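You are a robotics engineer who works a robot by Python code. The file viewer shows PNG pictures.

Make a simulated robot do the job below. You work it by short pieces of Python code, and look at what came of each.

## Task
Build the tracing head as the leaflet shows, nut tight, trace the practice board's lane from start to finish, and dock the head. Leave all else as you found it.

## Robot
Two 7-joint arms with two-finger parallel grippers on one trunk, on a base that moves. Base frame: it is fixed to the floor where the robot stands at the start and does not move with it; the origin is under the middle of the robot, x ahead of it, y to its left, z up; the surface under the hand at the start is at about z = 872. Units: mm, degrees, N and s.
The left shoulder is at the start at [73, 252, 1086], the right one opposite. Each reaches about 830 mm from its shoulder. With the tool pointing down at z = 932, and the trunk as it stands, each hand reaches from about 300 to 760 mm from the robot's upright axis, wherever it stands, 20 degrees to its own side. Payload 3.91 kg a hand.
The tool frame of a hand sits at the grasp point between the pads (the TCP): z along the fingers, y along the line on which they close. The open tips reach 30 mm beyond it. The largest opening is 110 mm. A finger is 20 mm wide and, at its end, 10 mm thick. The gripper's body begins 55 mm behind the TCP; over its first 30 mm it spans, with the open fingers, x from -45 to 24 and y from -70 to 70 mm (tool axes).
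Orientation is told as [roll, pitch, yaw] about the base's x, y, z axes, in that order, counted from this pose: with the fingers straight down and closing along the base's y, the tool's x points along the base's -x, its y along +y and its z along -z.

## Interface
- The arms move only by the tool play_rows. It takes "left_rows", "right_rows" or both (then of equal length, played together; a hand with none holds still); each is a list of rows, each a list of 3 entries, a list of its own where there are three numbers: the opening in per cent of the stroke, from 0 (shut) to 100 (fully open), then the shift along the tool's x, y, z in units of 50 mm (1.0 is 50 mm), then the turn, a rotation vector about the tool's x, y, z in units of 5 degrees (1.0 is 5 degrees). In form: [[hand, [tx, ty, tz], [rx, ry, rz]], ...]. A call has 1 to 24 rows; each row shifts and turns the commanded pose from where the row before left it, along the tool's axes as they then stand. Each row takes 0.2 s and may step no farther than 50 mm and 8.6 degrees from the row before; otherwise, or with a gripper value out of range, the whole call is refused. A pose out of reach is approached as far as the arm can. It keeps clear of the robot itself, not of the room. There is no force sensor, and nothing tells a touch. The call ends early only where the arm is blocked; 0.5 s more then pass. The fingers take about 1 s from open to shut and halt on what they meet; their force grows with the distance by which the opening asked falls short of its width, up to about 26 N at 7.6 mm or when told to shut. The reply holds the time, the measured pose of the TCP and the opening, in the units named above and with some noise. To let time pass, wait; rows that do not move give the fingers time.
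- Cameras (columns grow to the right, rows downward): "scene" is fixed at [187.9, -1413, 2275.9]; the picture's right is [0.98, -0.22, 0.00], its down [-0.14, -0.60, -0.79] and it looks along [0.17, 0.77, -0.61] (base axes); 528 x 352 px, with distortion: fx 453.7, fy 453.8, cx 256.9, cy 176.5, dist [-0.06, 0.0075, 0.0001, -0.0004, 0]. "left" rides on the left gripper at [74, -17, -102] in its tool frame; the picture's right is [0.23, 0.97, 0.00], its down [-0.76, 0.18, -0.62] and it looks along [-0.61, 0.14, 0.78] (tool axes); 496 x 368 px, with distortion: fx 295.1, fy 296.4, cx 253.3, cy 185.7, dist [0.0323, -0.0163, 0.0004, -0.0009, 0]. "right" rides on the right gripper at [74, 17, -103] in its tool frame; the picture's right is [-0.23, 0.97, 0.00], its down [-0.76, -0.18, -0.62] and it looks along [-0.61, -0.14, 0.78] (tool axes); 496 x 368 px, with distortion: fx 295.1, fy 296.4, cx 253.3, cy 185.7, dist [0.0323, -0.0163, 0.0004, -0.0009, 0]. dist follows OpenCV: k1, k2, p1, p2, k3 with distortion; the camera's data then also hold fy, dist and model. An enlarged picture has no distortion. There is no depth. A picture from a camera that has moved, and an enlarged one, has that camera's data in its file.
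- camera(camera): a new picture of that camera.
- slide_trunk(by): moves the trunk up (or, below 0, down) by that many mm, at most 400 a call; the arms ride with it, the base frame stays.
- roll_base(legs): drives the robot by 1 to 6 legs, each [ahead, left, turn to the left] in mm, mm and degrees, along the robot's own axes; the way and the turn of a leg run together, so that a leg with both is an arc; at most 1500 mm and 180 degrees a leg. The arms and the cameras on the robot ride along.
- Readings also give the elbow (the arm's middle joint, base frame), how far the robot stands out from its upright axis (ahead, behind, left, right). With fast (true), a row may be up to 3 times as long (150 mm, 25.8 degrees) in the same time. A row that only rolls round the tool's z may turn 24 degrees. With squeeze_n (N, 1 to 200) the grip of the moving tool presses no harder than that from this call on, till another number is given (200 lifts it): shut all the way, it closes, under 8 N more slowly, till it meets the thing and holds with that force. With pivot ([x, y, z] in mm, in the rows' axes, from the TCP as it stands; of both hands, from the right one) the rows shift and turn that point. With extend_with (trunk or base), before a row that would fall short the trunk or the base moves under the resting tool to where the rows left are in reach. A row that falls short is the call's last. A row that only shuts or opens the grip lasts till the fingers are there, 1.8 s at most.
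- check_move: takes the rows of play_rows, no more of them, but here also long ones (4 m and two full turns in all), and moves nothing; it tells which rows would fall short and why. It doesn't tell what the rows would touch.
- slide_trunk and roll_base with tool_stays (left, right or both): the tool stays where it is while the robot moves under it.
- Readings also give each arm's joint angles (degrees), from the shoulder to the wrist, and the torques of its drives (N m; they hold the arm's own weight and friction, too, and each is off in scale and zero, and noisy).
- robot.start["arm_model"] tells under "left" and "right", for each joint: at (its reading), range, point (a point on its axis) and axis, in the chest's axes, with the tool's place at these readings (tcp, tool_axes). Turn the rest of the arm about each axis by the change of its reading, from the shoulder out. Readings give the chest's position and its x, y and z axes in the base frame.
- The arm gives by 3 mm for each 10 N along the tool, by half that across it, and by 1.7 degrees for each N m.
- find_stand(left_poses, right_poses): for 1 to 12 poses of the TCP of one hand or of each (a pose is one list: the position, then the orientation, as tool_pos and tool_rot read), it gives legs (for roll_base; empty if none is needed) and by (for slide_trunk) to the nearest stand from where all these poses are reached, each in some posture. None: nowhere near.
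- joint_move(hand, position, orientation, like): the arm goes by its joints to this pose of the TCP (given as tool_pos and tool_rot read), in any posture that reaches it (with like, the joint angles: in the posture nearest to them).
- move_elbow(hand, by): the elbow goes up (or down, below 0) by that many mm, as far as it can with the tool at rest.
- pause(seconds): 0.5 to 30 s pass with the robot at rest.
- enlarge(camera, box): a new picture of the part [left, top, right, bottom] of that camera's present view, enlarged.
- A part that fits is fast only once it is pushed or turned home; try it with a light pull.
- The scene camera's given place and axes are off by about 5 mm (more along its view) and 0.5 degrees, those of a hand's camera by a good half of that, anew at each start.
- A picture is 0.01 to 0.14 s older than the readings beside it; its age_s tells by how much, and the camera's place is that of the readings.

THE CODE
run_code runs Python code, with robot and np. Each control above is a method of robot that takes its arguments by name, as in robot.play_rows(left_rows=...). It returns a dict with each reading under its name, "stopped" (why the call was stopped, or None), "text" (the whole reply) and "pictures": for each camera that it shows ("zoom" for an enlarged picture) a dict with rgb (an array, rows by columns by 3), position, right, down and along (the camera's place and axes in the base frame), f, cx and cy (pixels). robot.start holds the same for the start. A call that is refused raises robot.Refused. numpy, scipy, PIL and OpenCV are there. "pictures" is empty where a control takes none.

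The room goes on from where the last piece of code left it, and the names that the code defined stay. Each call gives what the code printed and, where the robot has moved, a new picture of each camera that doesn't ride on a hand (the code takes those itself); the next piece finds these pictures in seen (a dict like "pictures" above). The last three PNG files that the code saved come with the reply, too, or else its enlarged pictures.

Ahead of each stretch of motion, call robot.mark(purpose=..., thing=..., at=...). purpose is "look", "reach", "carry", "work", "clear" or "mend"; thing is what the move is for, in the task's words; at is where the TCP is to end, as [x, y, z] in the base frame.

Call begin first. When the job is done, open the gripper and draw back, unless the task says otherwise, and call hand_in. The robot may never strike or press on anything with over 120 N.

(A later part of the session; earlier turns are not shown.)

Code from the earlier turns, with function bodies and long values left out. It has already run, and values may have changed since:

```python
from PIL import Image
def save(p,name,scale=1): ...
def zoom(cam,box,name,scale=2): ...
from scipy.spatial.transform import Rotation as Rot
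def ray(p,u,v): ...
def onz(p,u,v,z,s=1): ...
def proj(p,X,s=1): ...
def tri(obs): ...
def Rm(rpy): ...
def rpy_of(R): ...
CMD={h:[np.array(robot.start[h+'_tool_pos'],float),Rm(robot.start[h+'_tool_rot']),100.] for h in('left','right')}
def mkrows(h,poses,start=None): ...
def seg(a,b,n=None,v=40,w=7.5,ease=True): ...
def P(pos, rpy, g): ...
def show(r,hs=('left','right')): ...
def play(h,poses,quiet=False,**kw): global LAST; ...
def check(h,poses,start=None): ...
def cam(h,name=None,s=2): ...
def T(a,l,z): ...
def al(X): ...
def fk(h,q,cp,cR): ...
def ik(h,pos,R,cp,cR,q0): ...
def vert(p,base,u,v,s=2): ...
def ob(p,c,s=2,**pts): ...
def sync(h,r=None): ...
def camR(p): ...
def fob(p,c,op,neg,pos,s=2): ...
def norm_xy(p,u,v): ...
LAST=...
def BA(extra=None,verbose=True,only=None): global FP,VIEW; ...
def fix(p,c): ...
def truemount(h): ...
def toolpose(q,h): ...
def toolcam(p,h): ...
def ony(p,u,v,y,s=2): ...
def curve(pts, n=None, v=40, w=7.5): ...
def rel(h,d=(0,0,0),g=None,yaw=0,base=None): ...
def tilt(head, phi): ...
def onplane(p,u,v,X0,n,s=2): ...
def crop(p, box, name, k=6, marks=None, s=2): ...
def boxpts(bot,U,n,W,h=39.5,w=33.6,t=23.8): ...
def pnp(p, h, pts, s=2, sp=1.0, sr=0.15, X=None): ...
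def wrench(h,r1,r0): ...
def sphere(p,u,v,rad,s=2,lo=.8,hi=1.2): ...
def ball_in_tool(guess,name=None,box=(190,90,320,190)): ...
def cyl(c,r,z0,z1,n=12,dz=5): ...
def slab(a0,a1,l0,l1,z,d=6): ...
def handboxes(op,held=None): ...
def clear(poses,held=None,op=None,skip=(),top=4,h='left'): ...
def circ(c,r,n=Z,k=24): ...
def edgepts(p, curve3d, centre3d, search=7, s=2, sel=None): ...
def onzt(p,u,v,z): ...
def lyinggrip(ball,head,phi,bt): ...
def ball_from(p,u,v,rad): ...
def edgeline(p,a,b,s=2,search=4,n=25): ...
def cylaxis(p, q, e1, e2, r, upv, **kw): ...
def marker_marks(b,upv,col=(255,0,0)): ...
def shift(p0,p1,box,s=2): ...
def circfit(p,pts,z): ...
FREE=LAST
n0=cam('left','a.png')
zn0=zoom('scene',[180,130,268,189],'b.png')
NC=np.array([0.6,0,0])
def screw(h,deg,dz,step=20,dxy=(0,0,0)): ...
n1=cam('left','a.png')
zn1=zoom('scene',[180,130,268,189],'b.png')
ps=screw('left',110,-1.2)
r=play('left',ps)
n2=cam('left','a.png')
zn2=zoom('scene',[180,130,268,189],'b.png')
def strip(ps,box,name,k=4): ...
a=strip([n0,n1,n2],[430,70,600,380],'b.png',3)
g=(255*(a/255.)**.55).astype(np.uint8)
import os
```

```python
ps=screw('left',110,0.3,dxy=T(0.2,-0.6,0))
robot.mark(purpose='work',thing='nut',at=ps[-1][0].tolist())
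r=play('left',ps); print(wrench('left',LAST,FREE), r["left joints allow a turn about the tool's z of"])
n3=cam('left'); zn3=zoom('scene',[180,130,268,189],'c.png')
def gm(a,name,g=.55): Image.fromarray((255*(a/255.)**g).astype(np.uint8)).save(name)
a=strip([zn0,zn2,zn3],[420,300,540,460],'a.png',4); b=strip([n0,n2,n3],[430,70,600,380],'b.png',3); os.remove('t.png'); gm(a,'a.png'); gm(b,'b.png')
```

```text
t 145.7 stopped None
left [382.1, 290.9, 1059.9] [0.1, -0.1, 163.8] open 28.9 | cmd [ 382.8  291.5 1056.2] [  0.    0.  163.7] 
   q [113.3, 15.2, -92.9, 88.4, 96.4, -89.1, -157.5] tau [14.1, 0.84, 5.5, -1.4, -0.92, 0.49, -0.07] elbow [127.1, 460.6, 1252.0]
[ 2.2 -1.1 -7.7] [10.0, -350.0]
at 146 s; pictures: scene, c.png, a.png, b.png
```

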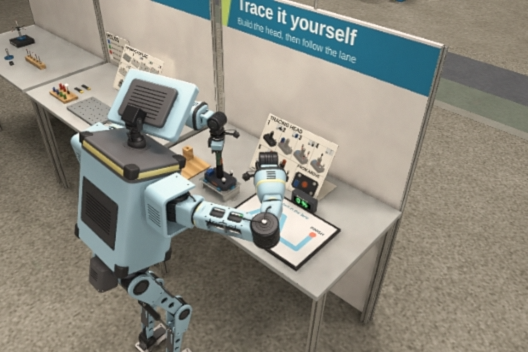

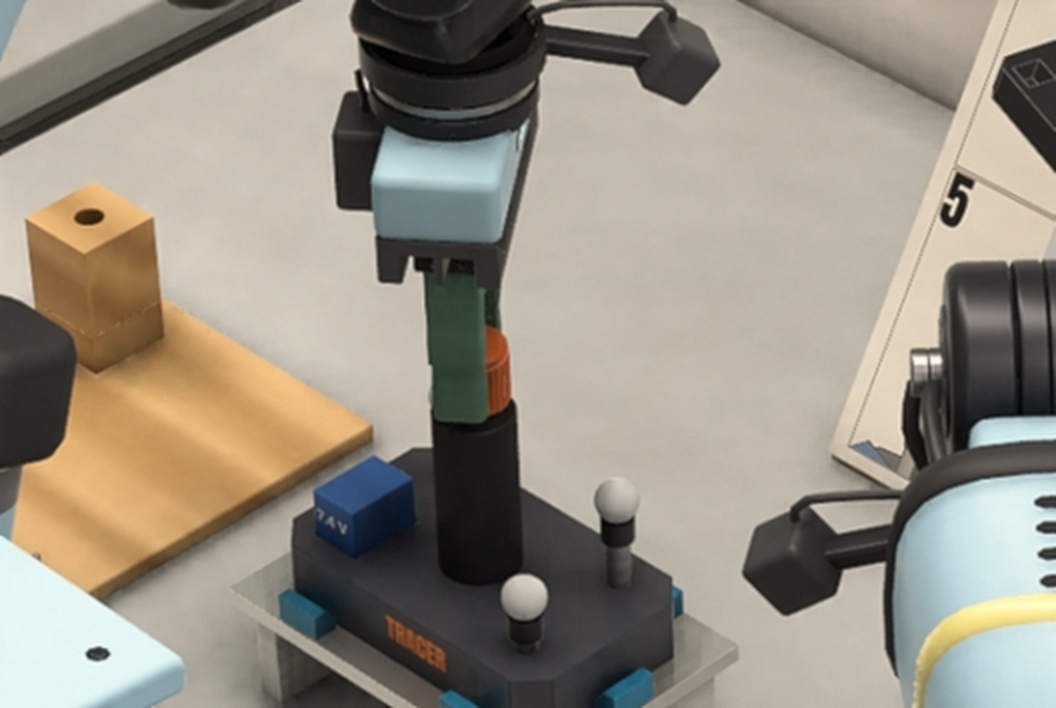

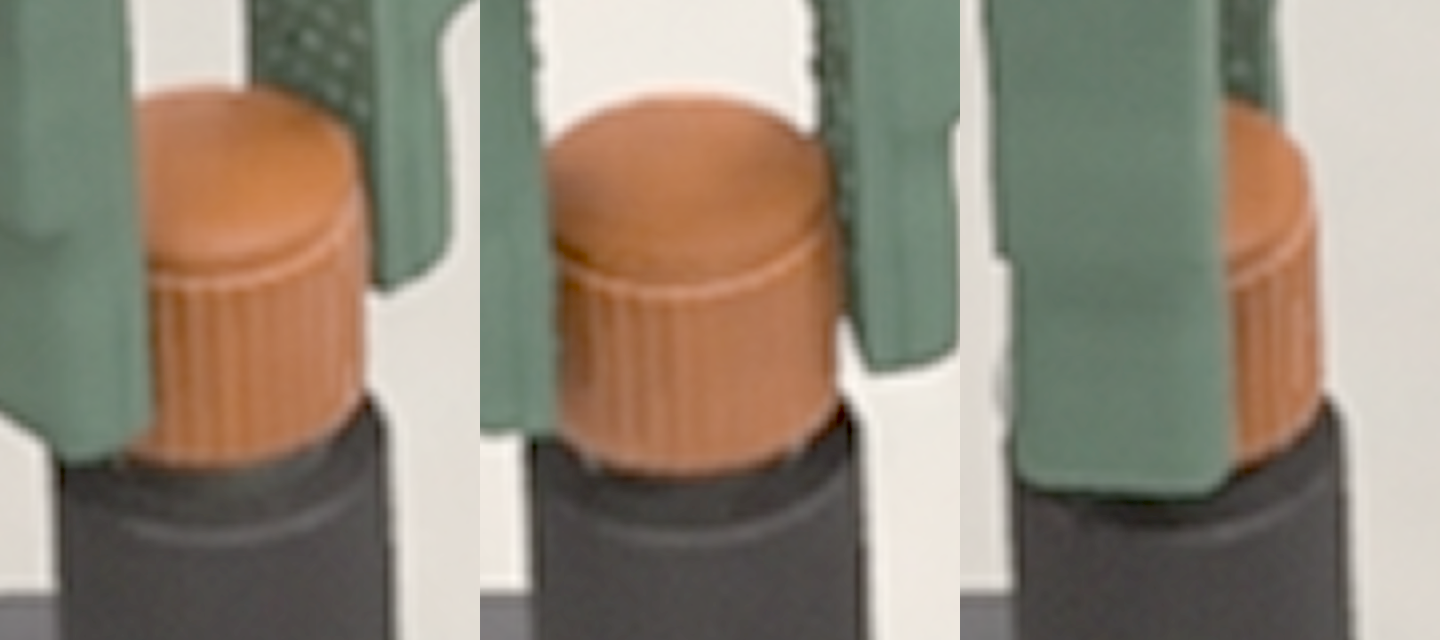

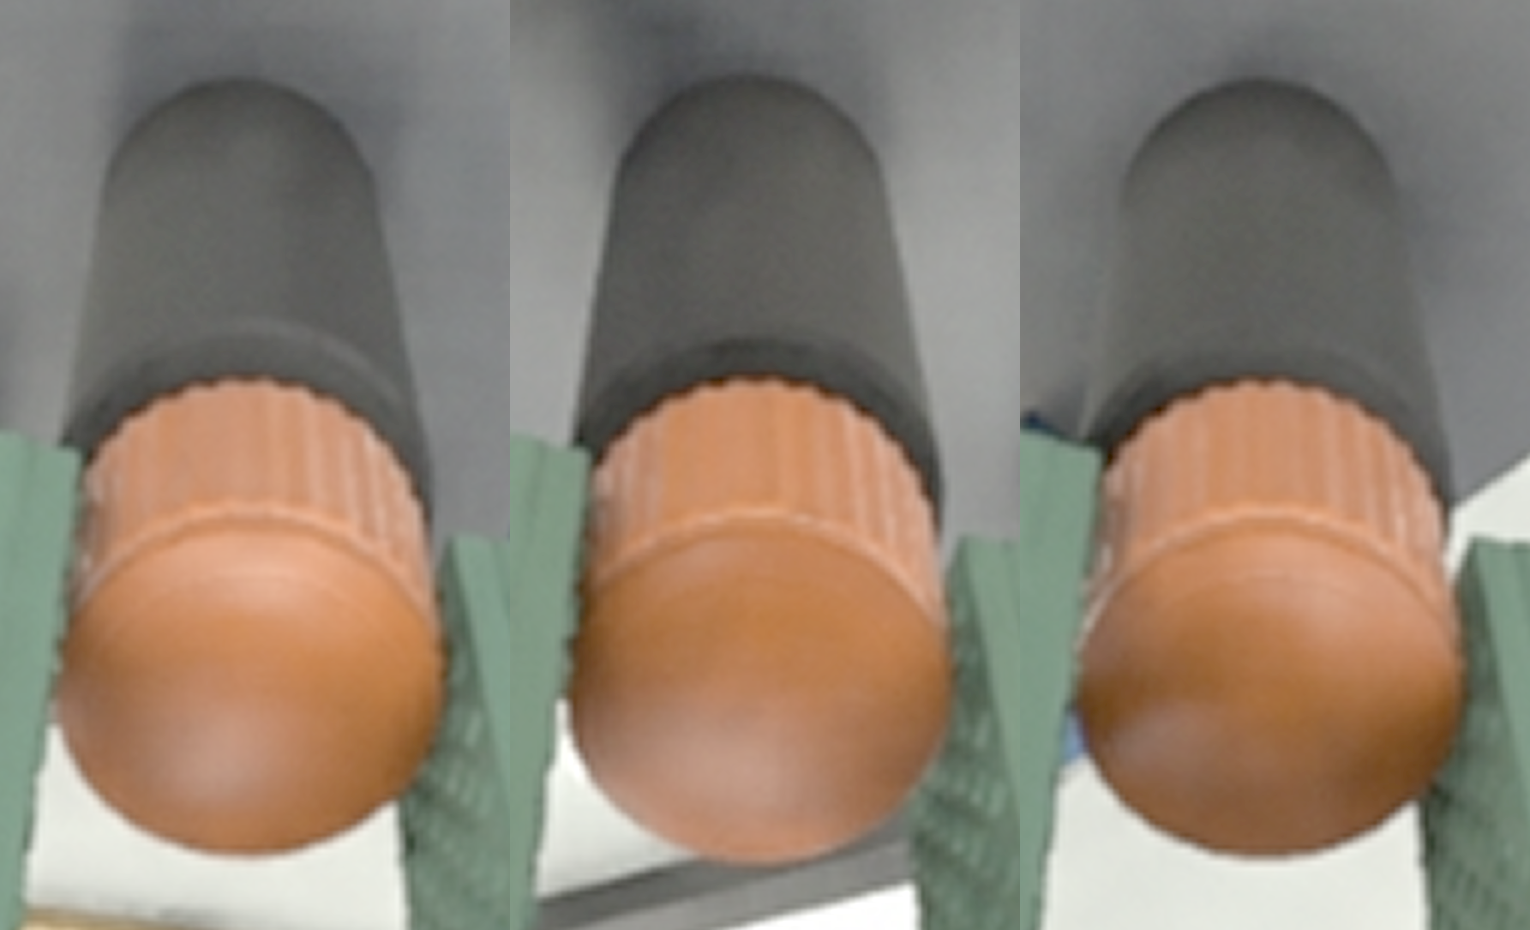

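```python
def regrip(h,deg,z,op=44):
    p,R,g=CMD[h]; up=[np.array([p[0],p[1],z]),R,0.]
    o=[up[0],R,op/1.1]
    out=[up,o]; c=o[0]+R@NC; n=int(np.ceil(deg/23.5))
    for i in range(1,n+1):
        Q=R@Rot.from_euler('z',-deg*i/n,degrees=True).as_matrix(); out.append([o[0].copy(),Q,o[2]])
    out[-1][0]=out[-1][0]
    return out
ps=regrip('left',335,1058.5); check('left',ps)
robot.mark(purpose='work',thing='nut',at=ps[-1][0].tolist())
r=play('left',ps); FREE2=LAST; print(r["left joints allow a turn about the tool's z of"])
n4=cam('left','b.png'); zn4=zoom('scene',[180,130,268,189],'c.png')
a=strip([zn0,zn2,zn4],[420,300,540,460],'a.png',4); os.remove('t.png'); gm(a,'a.png')
```

```text
every row is in reach
t 149.8 stopped None
left [383.9, 292.5, 1057.2] [0.3, 0.0, 138.6] open 43.9 | cmd [ 382.8  291.5 1058.5] [  0.    0.  138.7] 
   q [130.9, 11.0, -116.3, 88.6, 115.4, -70.9, 172.3] tau [17.7, 1.75, 7.23, -2.82, 0.07, -0.07, 0.02] elbow [127.9, 433.5, 1335.8]
[350.0, 0.0]
at 150 s; pictures: scene, b.png, c.png, a.png
```

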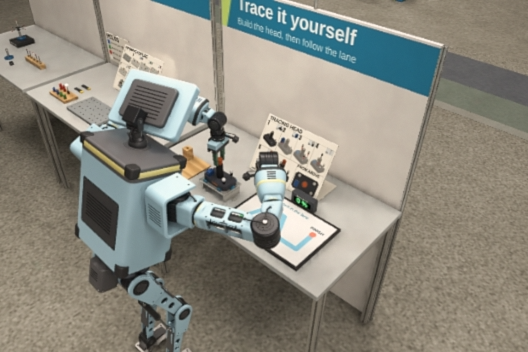

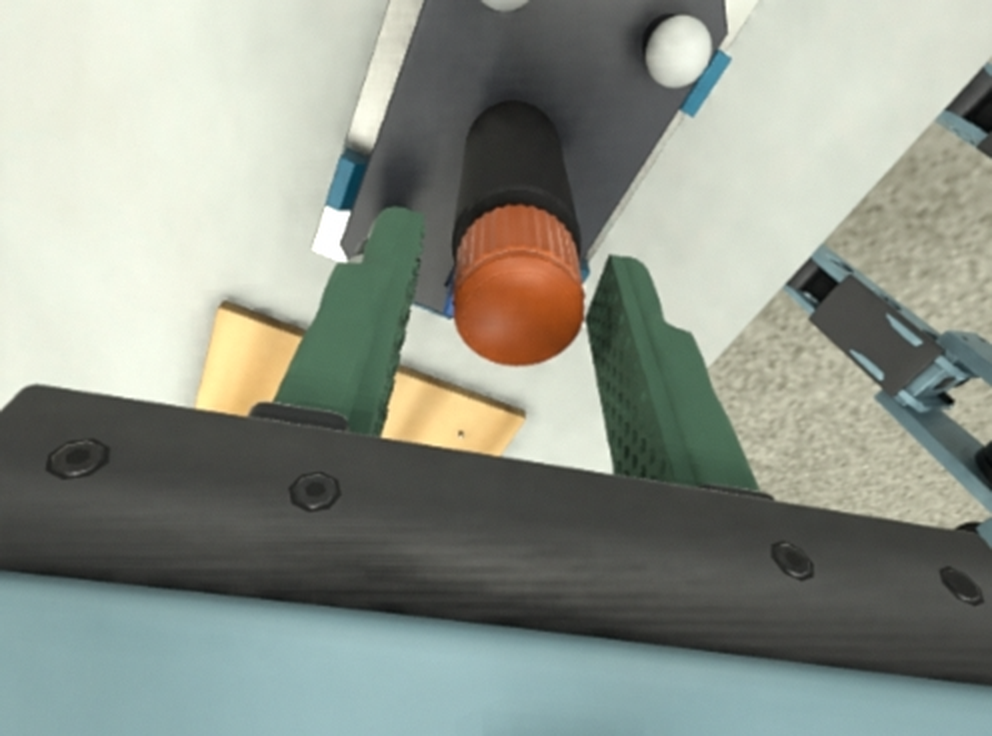

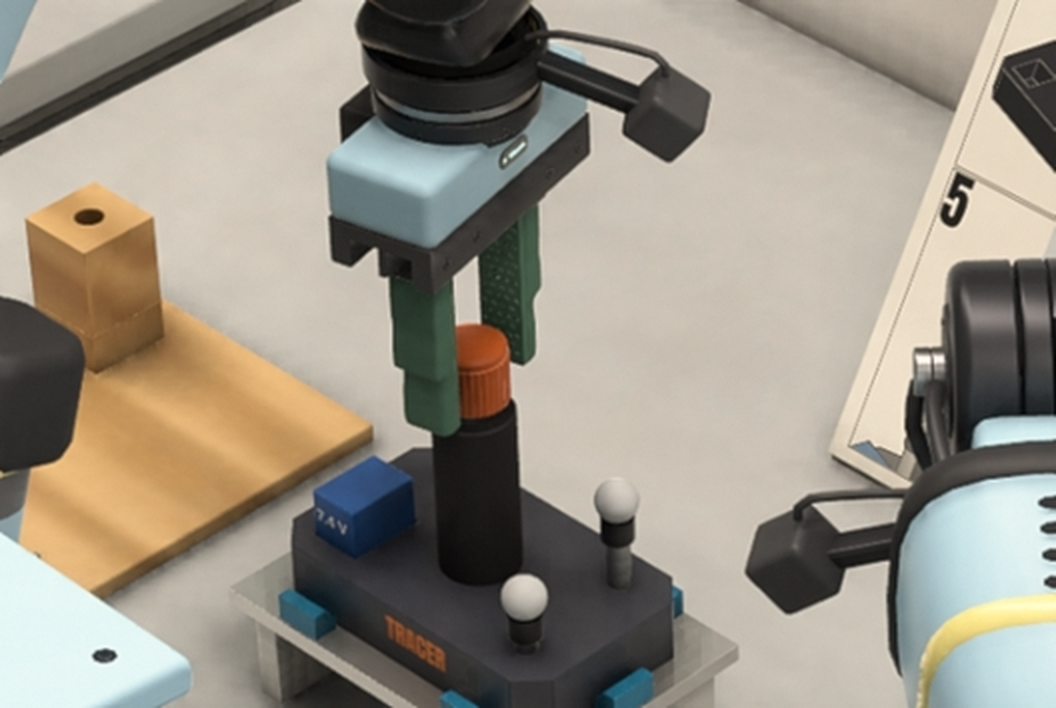

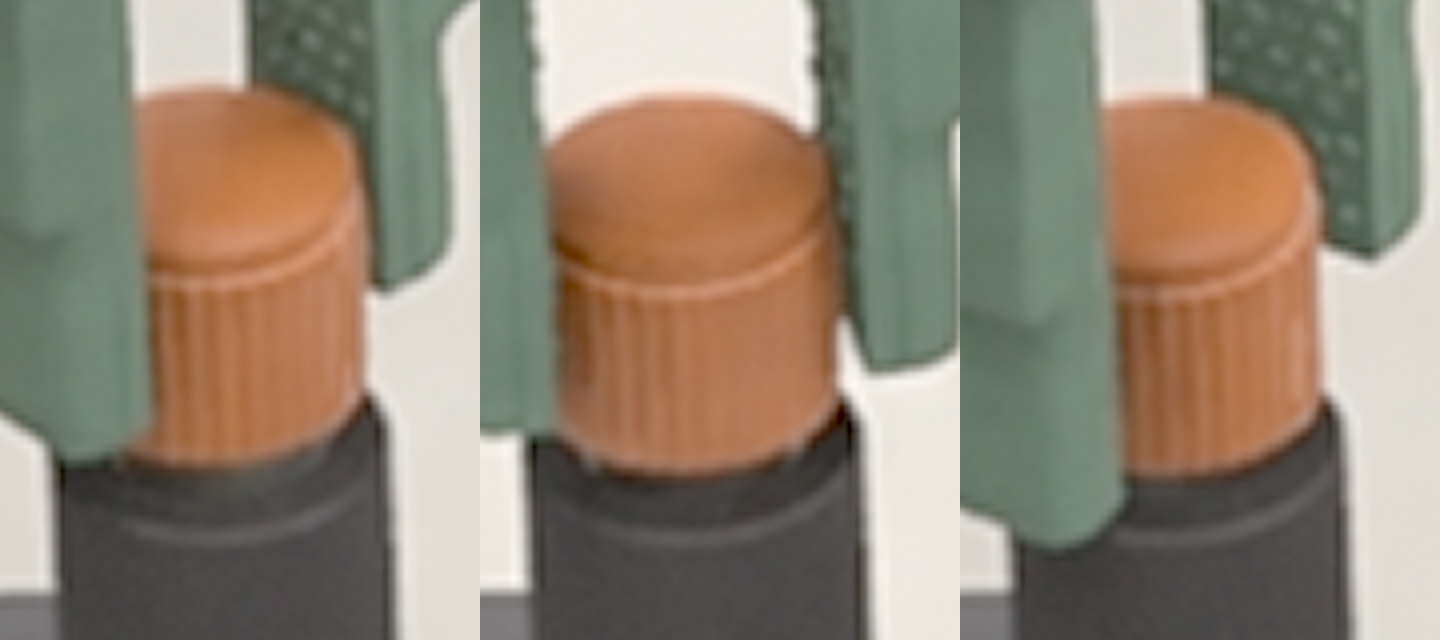

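```python
p,R,g=CMD['left']
c=[p+R@np.array([0,0.5,0]),R,0.]
robot.mark(purpose='work',thing='nut',at=c[0].tolist())
r=play('left',[[c[0],R,g],c],squeeze_n=200)
g0=cam('left'); print(wrench('left',LAST,FREE2))
ps=screw('left',168,-1.4,step=21,dxy=-(R@np.array([0,0.5,0])))
r=play('left',ps); print(wrench('left',LAST,FREE2), r["left joints allow a turn about the tool's z of"])
n5=cam('left'); zn5=zoom('scene',[180,130,268,189],'c.png')
a=strip([zn0,zn4,zn5],[420,300,540,460],'a.png',4); b=strip([n3,g0,n5],[430,70,600,380],'b.png',3); os.remove('t.png'); gm(a,'a.png'); gm(b,'b.png')
```

```text
t 150.7 stopped None
left [383.6, 291.6, 1058.2] [0.2, 0.0, 138.7] open 28.8 | cmd [ 382.5  291.2 1058.5] [  0.    0.  138.7] 
   q [130.9, 11.1, -116.3, 88.9, 115.2, -70.8, 172.6] tau [16.33, 2.2, 5.76, -3.06, -0.34, -0.07, -0.03] elbow [128.0, 434.2, 1336.1]
[ 2.1  0.9 -3.8]
t 152.8 stopped None
left [382.7, 290.5, 1056.4] [-0.2, -0.3, -29.6] open 28.8 | cmd [ 383.8  290.8 1057.1] [  0.    0.  -29.3] 
   q [118.8, 14.6, -100.9, 88.4, 102.1, -82.4, 8.2] tau [16.17, 2.01, 6.6, -1.39, -0.37, -0.48, -0.11] elbow [126.2, 455.2, 1278.9]
[-0.1  1.8 -2.3] [180.0, -190.0]
at 153 s; pictures: scene, c.png, a.png, b.png
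```

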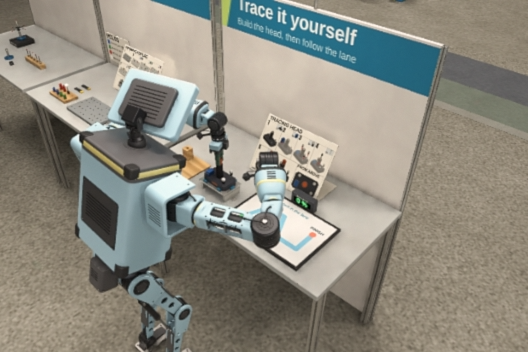

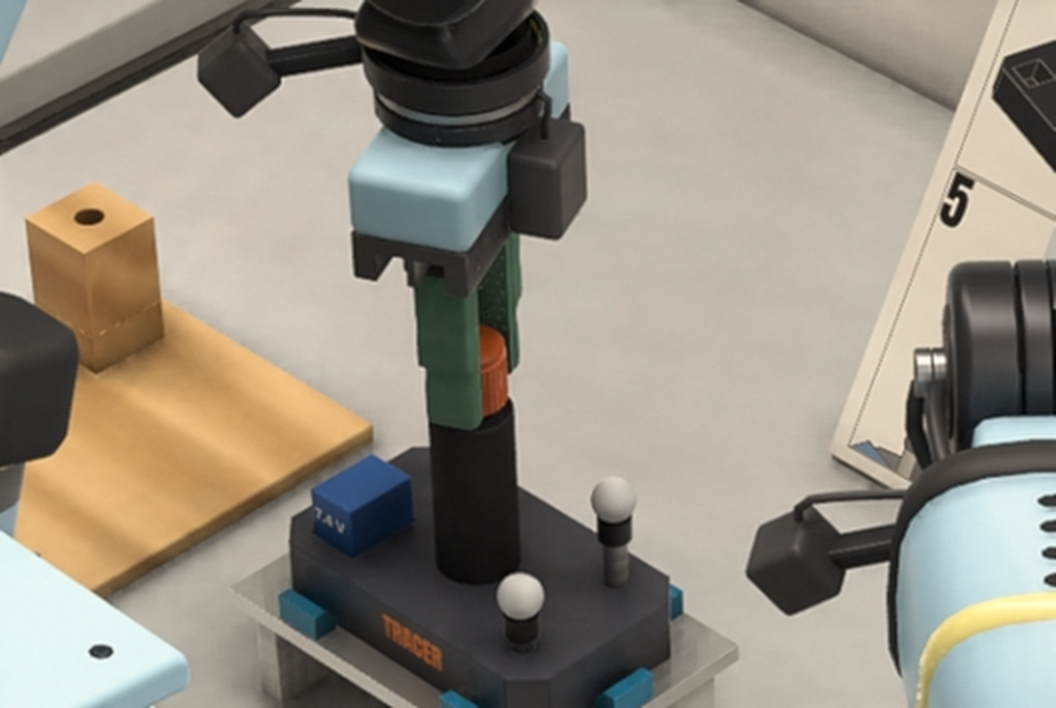

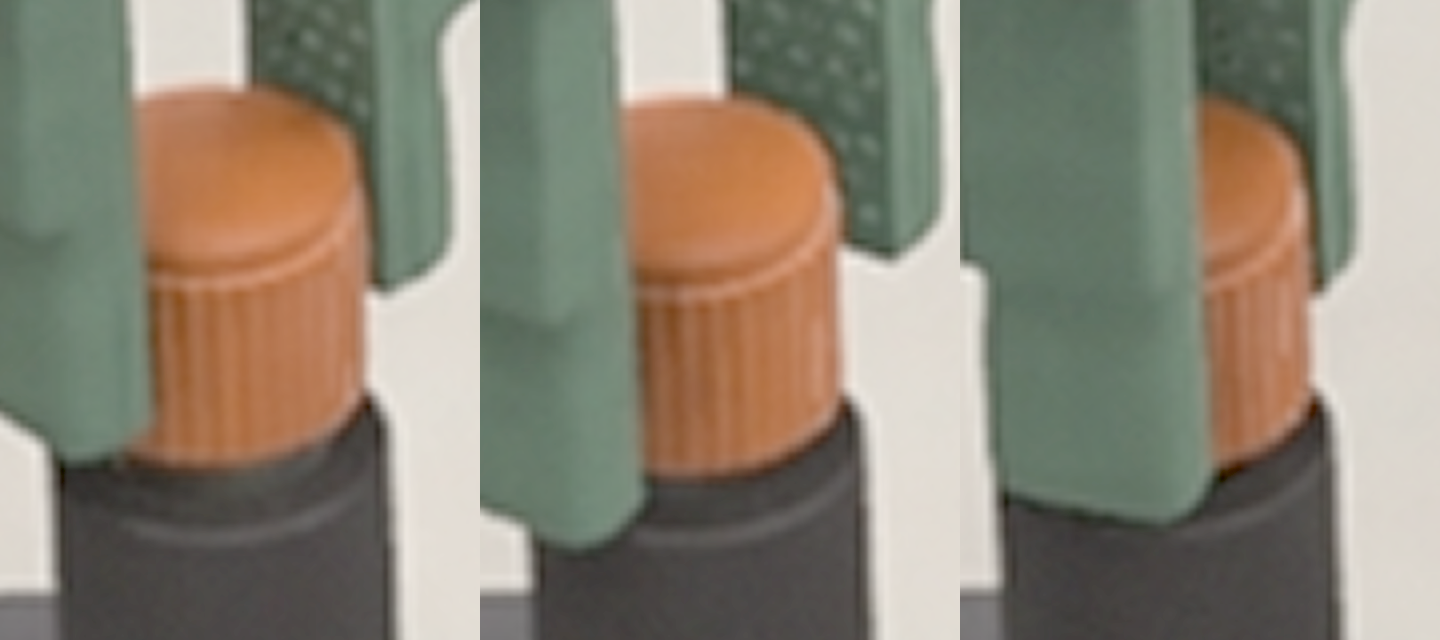

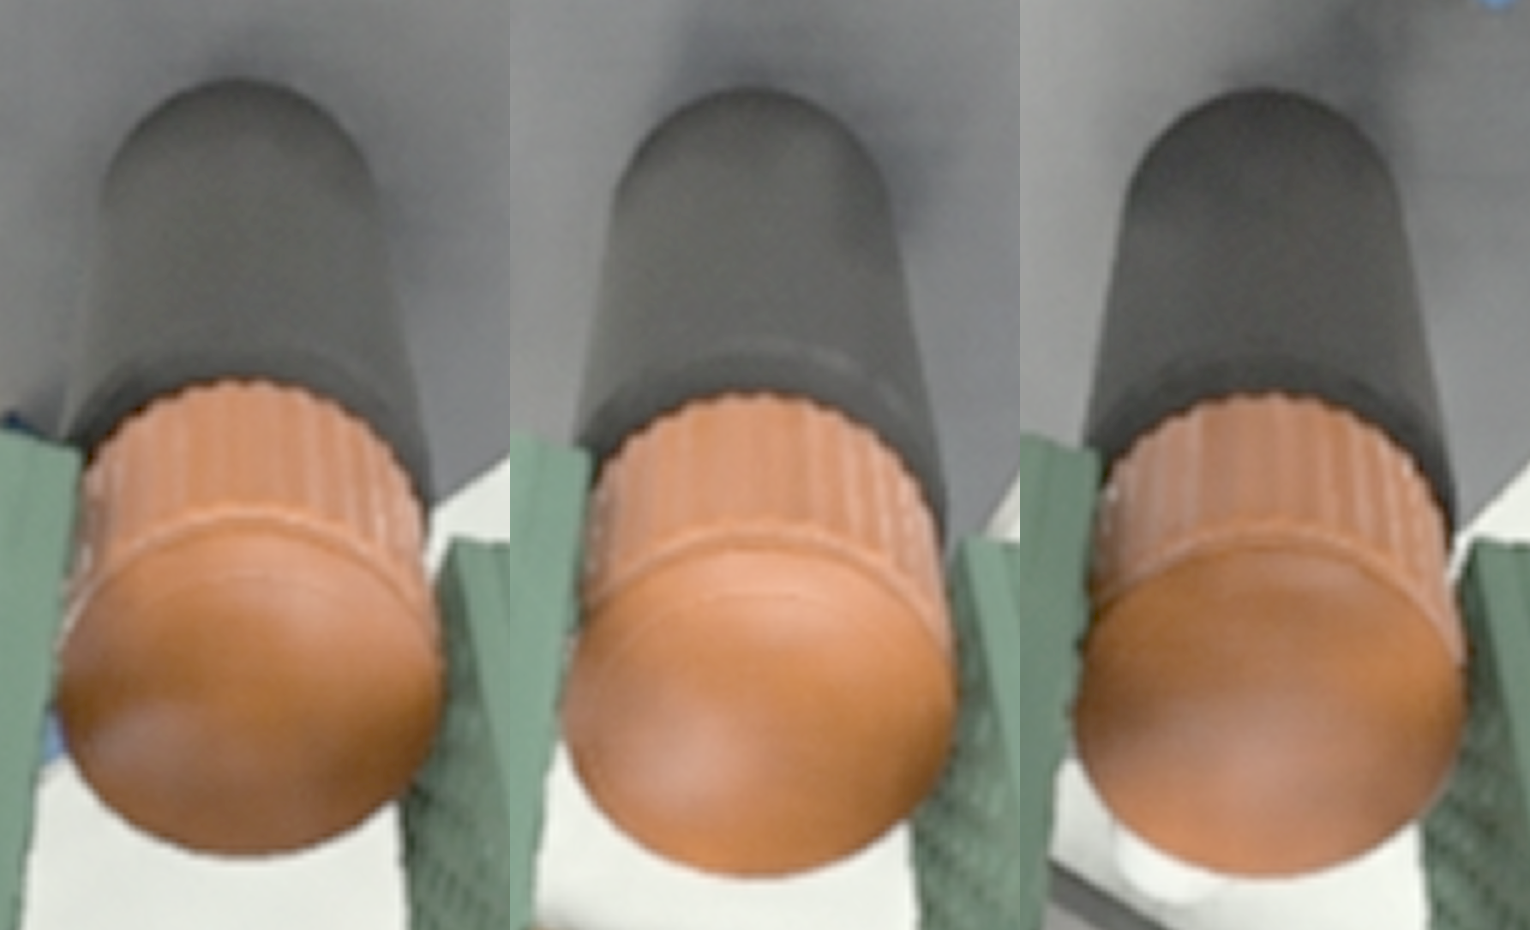

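```python
ps=screw('left',168,-1.0,step=21,dxy=[0.3,-0.2,0])
robot.mark(purpose='work',thing='nut',at=ps[-1][0].tolist())
r=play('left',ps); print(wrench('left',LAST,FREE2), r["left joints allow a turn about the tool's z of"])
n6=cam('left'); zn6=zoom('scene',[180,130,268,189],'c.png')
a=strip([zn0,zn4,zn6],[420,300,540,460],'a.png',4); b=strip([g0,n5,n6],[430,70,600,380],'b.png',3); os.remove('t.png'); gm(a,'a.png'); gm(b,'b.png')
```

```text
t 154.7 stopped None
left [384.4, 293.1, 1056.3] [0.3, -0.4, 162.6] open 28.8 | cmd [ 383.   291.1 1056.1] [  0.    0.  162.7] 
   q [113.0, 15.2, -93.1, 88.1, 96.4, -89.0, -158.8] tau [15.37, 0.19, 7.08, -1.1, -0.68, 0.71, -0.07] elbow [127.9, 459.4, 1250.0]
[ 2.9 -3.9 -4.7] [10.0, -350.0]
at 155 s; pictures: scene, c.png, a.png, b.png
```

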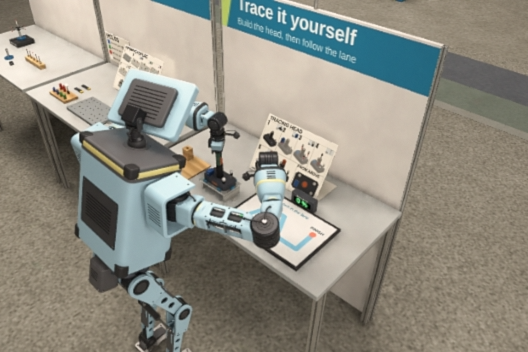

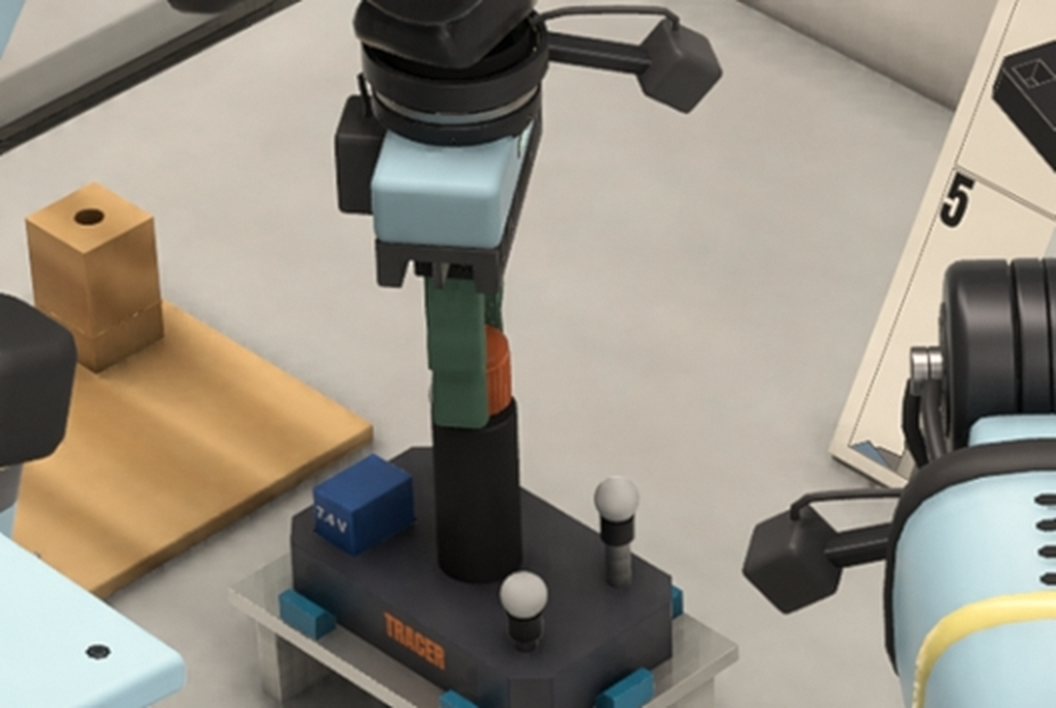

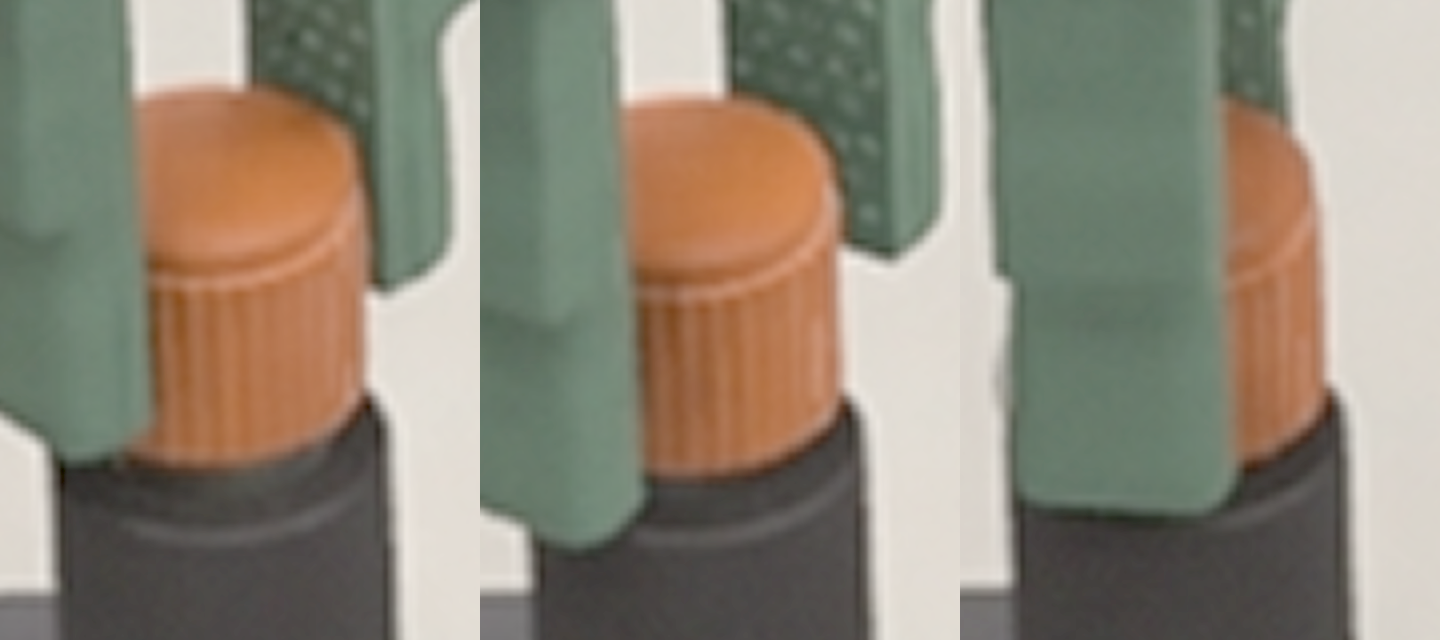

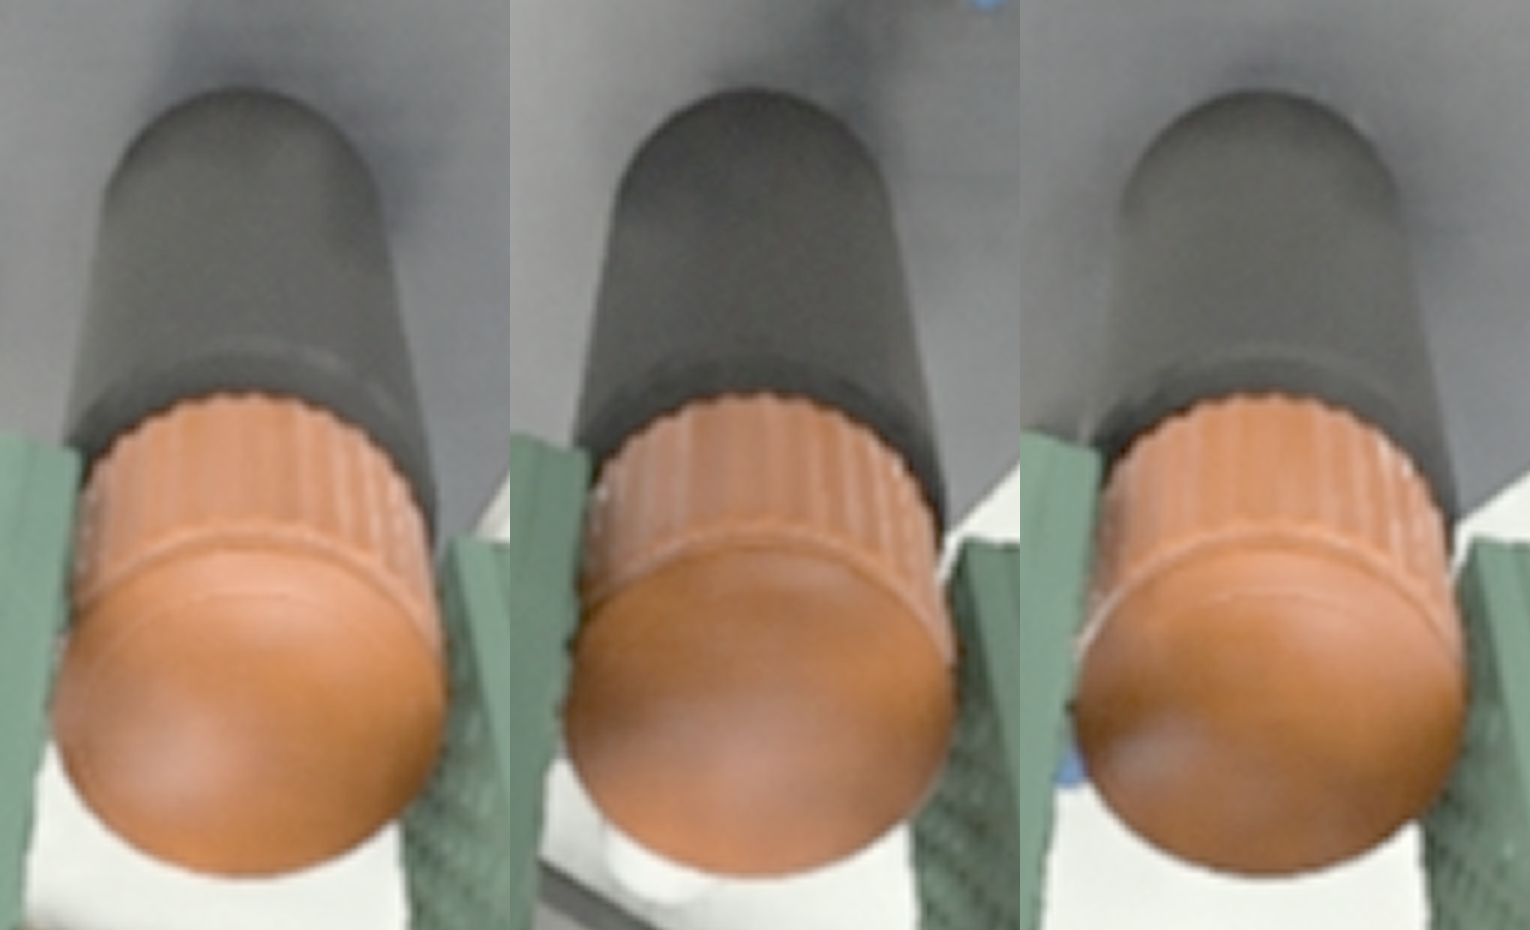

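```python
for nm,z in [('zn1',zn1),('zn2',zn2),('zn3',zn3),('zn4',zn4),('zn5',zn5),('zn6',zn6)]:
    print(nm,[np.round(2*shift(zn0,z,b),2).tolist() for b in ([590,470,645,530],[495,565,555,625],[305,450,420,560],[225,570,275,640],[60,180,130,240])])
for nm,z in [('zn3',zn3),('zn6',zn6)]:
    print(nm,np.round(2*shift(zn3,z,[490,320,515,400]),2),np.round(2*shift(zn3,z,[490,420,525,445]),2))
print(zn0['f'],np.linalg.norm(T(482,29,1000)-zn0['position']))
a=strip([zn3,zn6],[420,300,540,460],'a.png',6); gm(a,'a.png')
a=strip([zn0,zn6],[220,440,750,708],'b.png',1.5); gm(a,'b.png'); os.remove('t.png')
```

```text
zn1 [[-0.77, 0.15], [-1.33, 0.26], [-0.23, 0.4], [-0.1, 0.74], [-0.27, -0.05]]
zn2 [[-1.34, -0.14], [-1.85, 0.24], [-0.62, 0.25], [-0.22, 0.72], [-0.26, -0.07]]
zn3 [[-0.8, -0.07], [-0.63, 0.17], [-0.65, -0.03], [-0.21, 0.39], [-0.07, 0.03]]
zn4 [[-0.94, -0.32], [-0.82, 0.22], [-0.67, 0.15], [-0.06, 0.04], [0.02, -0.01]]
zn5 [[-3.97, -0.85], [-4.58, -0.79], [-2.41, -0.49], [-0.18, 0.49], [-0.06, 0.02]]
zn6 [[-1.18, -1.0], [-1.48, -1.77], [-0.84, -1.21], [-0.66, -0.25], [-0.21, 0.02]]
zn3 [-0.1 -0.2] [-0.   0.2]
zn6 [ 1.2 -0.8] [ 0.1 -1.8]
2715.3 2138.285489411626
at 155 s; pictures: a.png, b.png
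```

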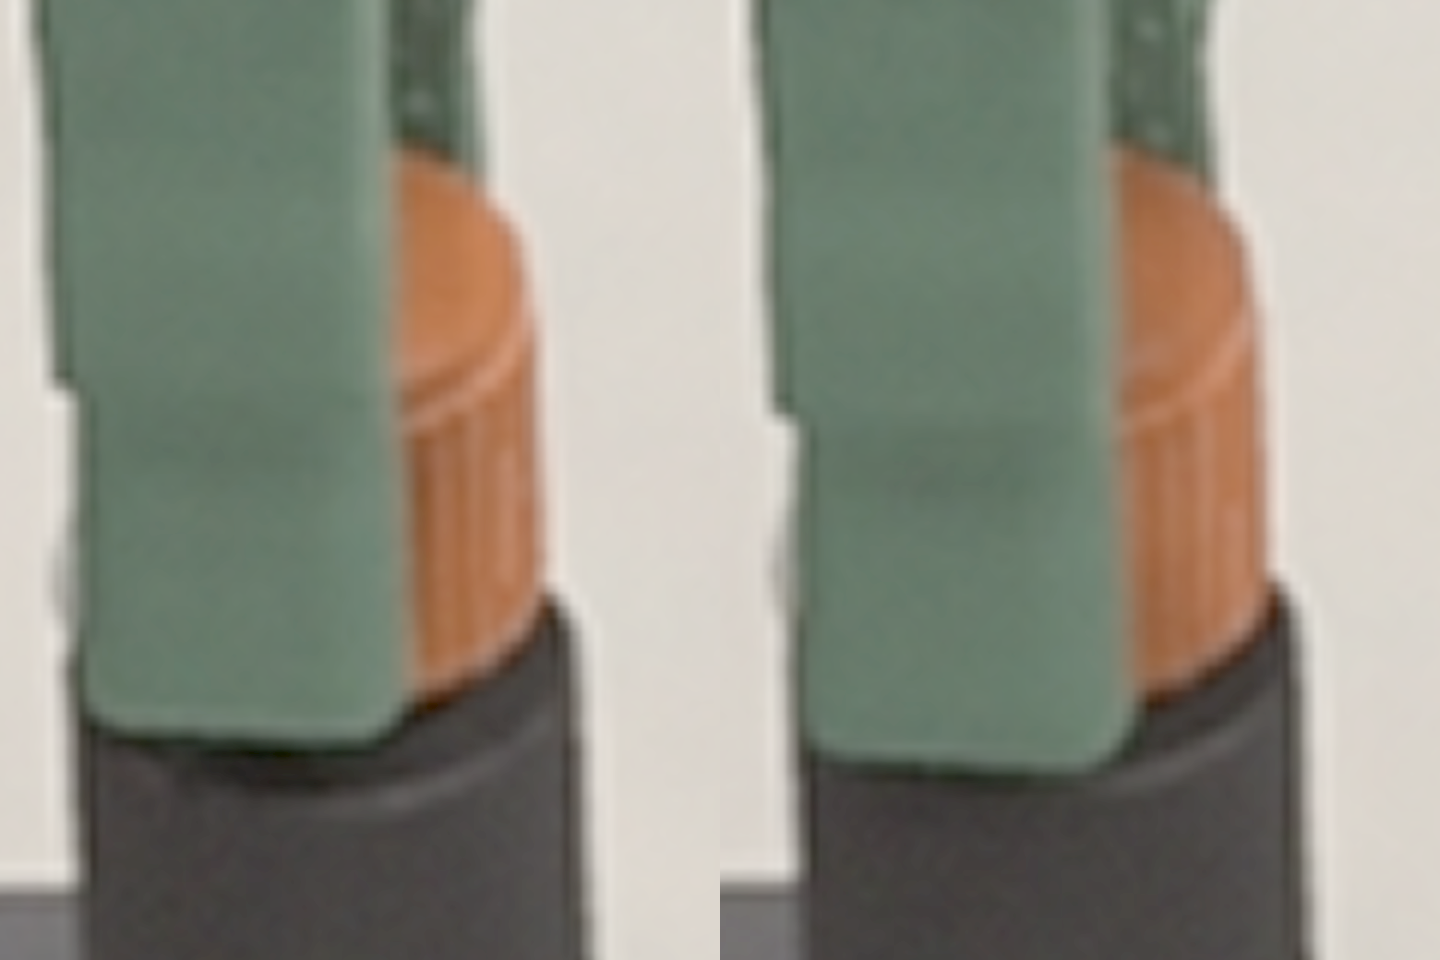

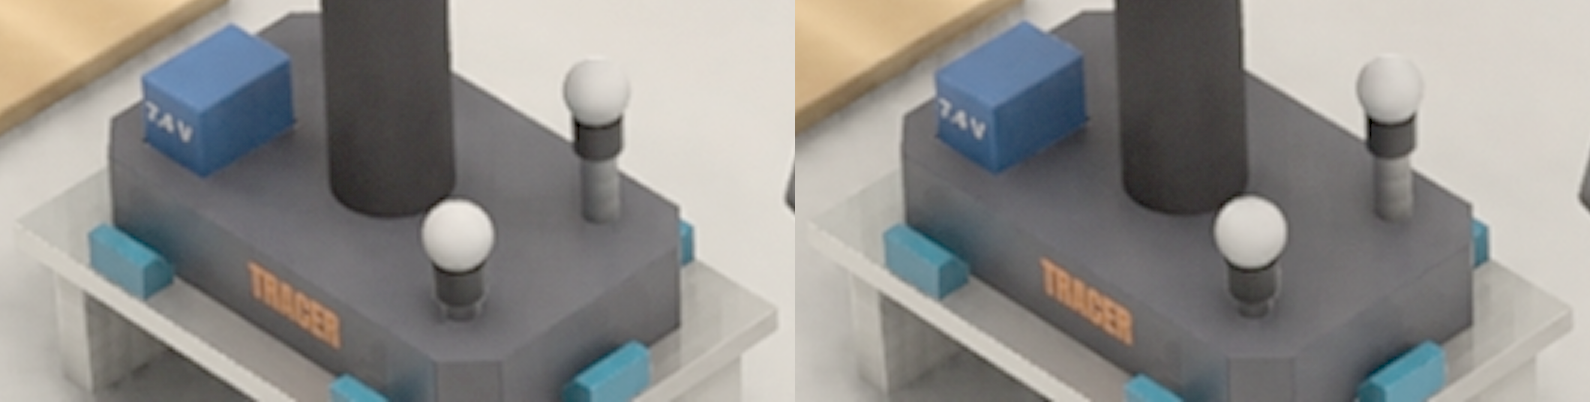

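```python
PRE=LAST
b=[x.copy() if hasattr(x,'copy') else x for x in CMD['left']]
ps=seg(b,rel('left',(0,0,6)),n=3)
robot.mark(purpose='work',thing='nut',at=ps[-1][0].tolist())
r=play('left',ps); print(wrench('left',LAST,PRE))
n7=cam('left'); zn7=zoom('scene',[180,130,268,189],'c.png')
print([np.round(2*shift(zn6,zn7,b),2).tolist() for b in ([590,470,645,530],[495,565,555,625],[305,450,420,560],[490,320,515,400],[490,420,525,445])])
a=strip([zn6,zn7],[420,300,540,460],'a.png',6); gm(a,'a.png'); b=strip([n6,n7],[430,70,600,380],'b.png',3); os.remove('t.png'); gm(b,'b.png')
```

```text
t 155.7 stopped None
left [384.3, 292.0, 1059.4] [0.3, -0.6, 162.4] open 28.8 | cmd [ 383.   291.1 1062.1] [  0.    0.  162.7] 
   q [113.2, 15.2, -92.9, 88.1, 96.6, -89.4, -159.0] tau [21.07, 0.32, 9.97, -1.29, -0.66, 0.23, -0.02] elbow [124.8, 460.1, 1248.0]
[-0.9  2.1 11.2]
[[1.06, -4.85], [0.82, -5.18], [1.18, -3.95], [1.59, -4.76], [1.41, -4.43]]
at 156 s; pictures: scene, c.png, a.png, b.png
```

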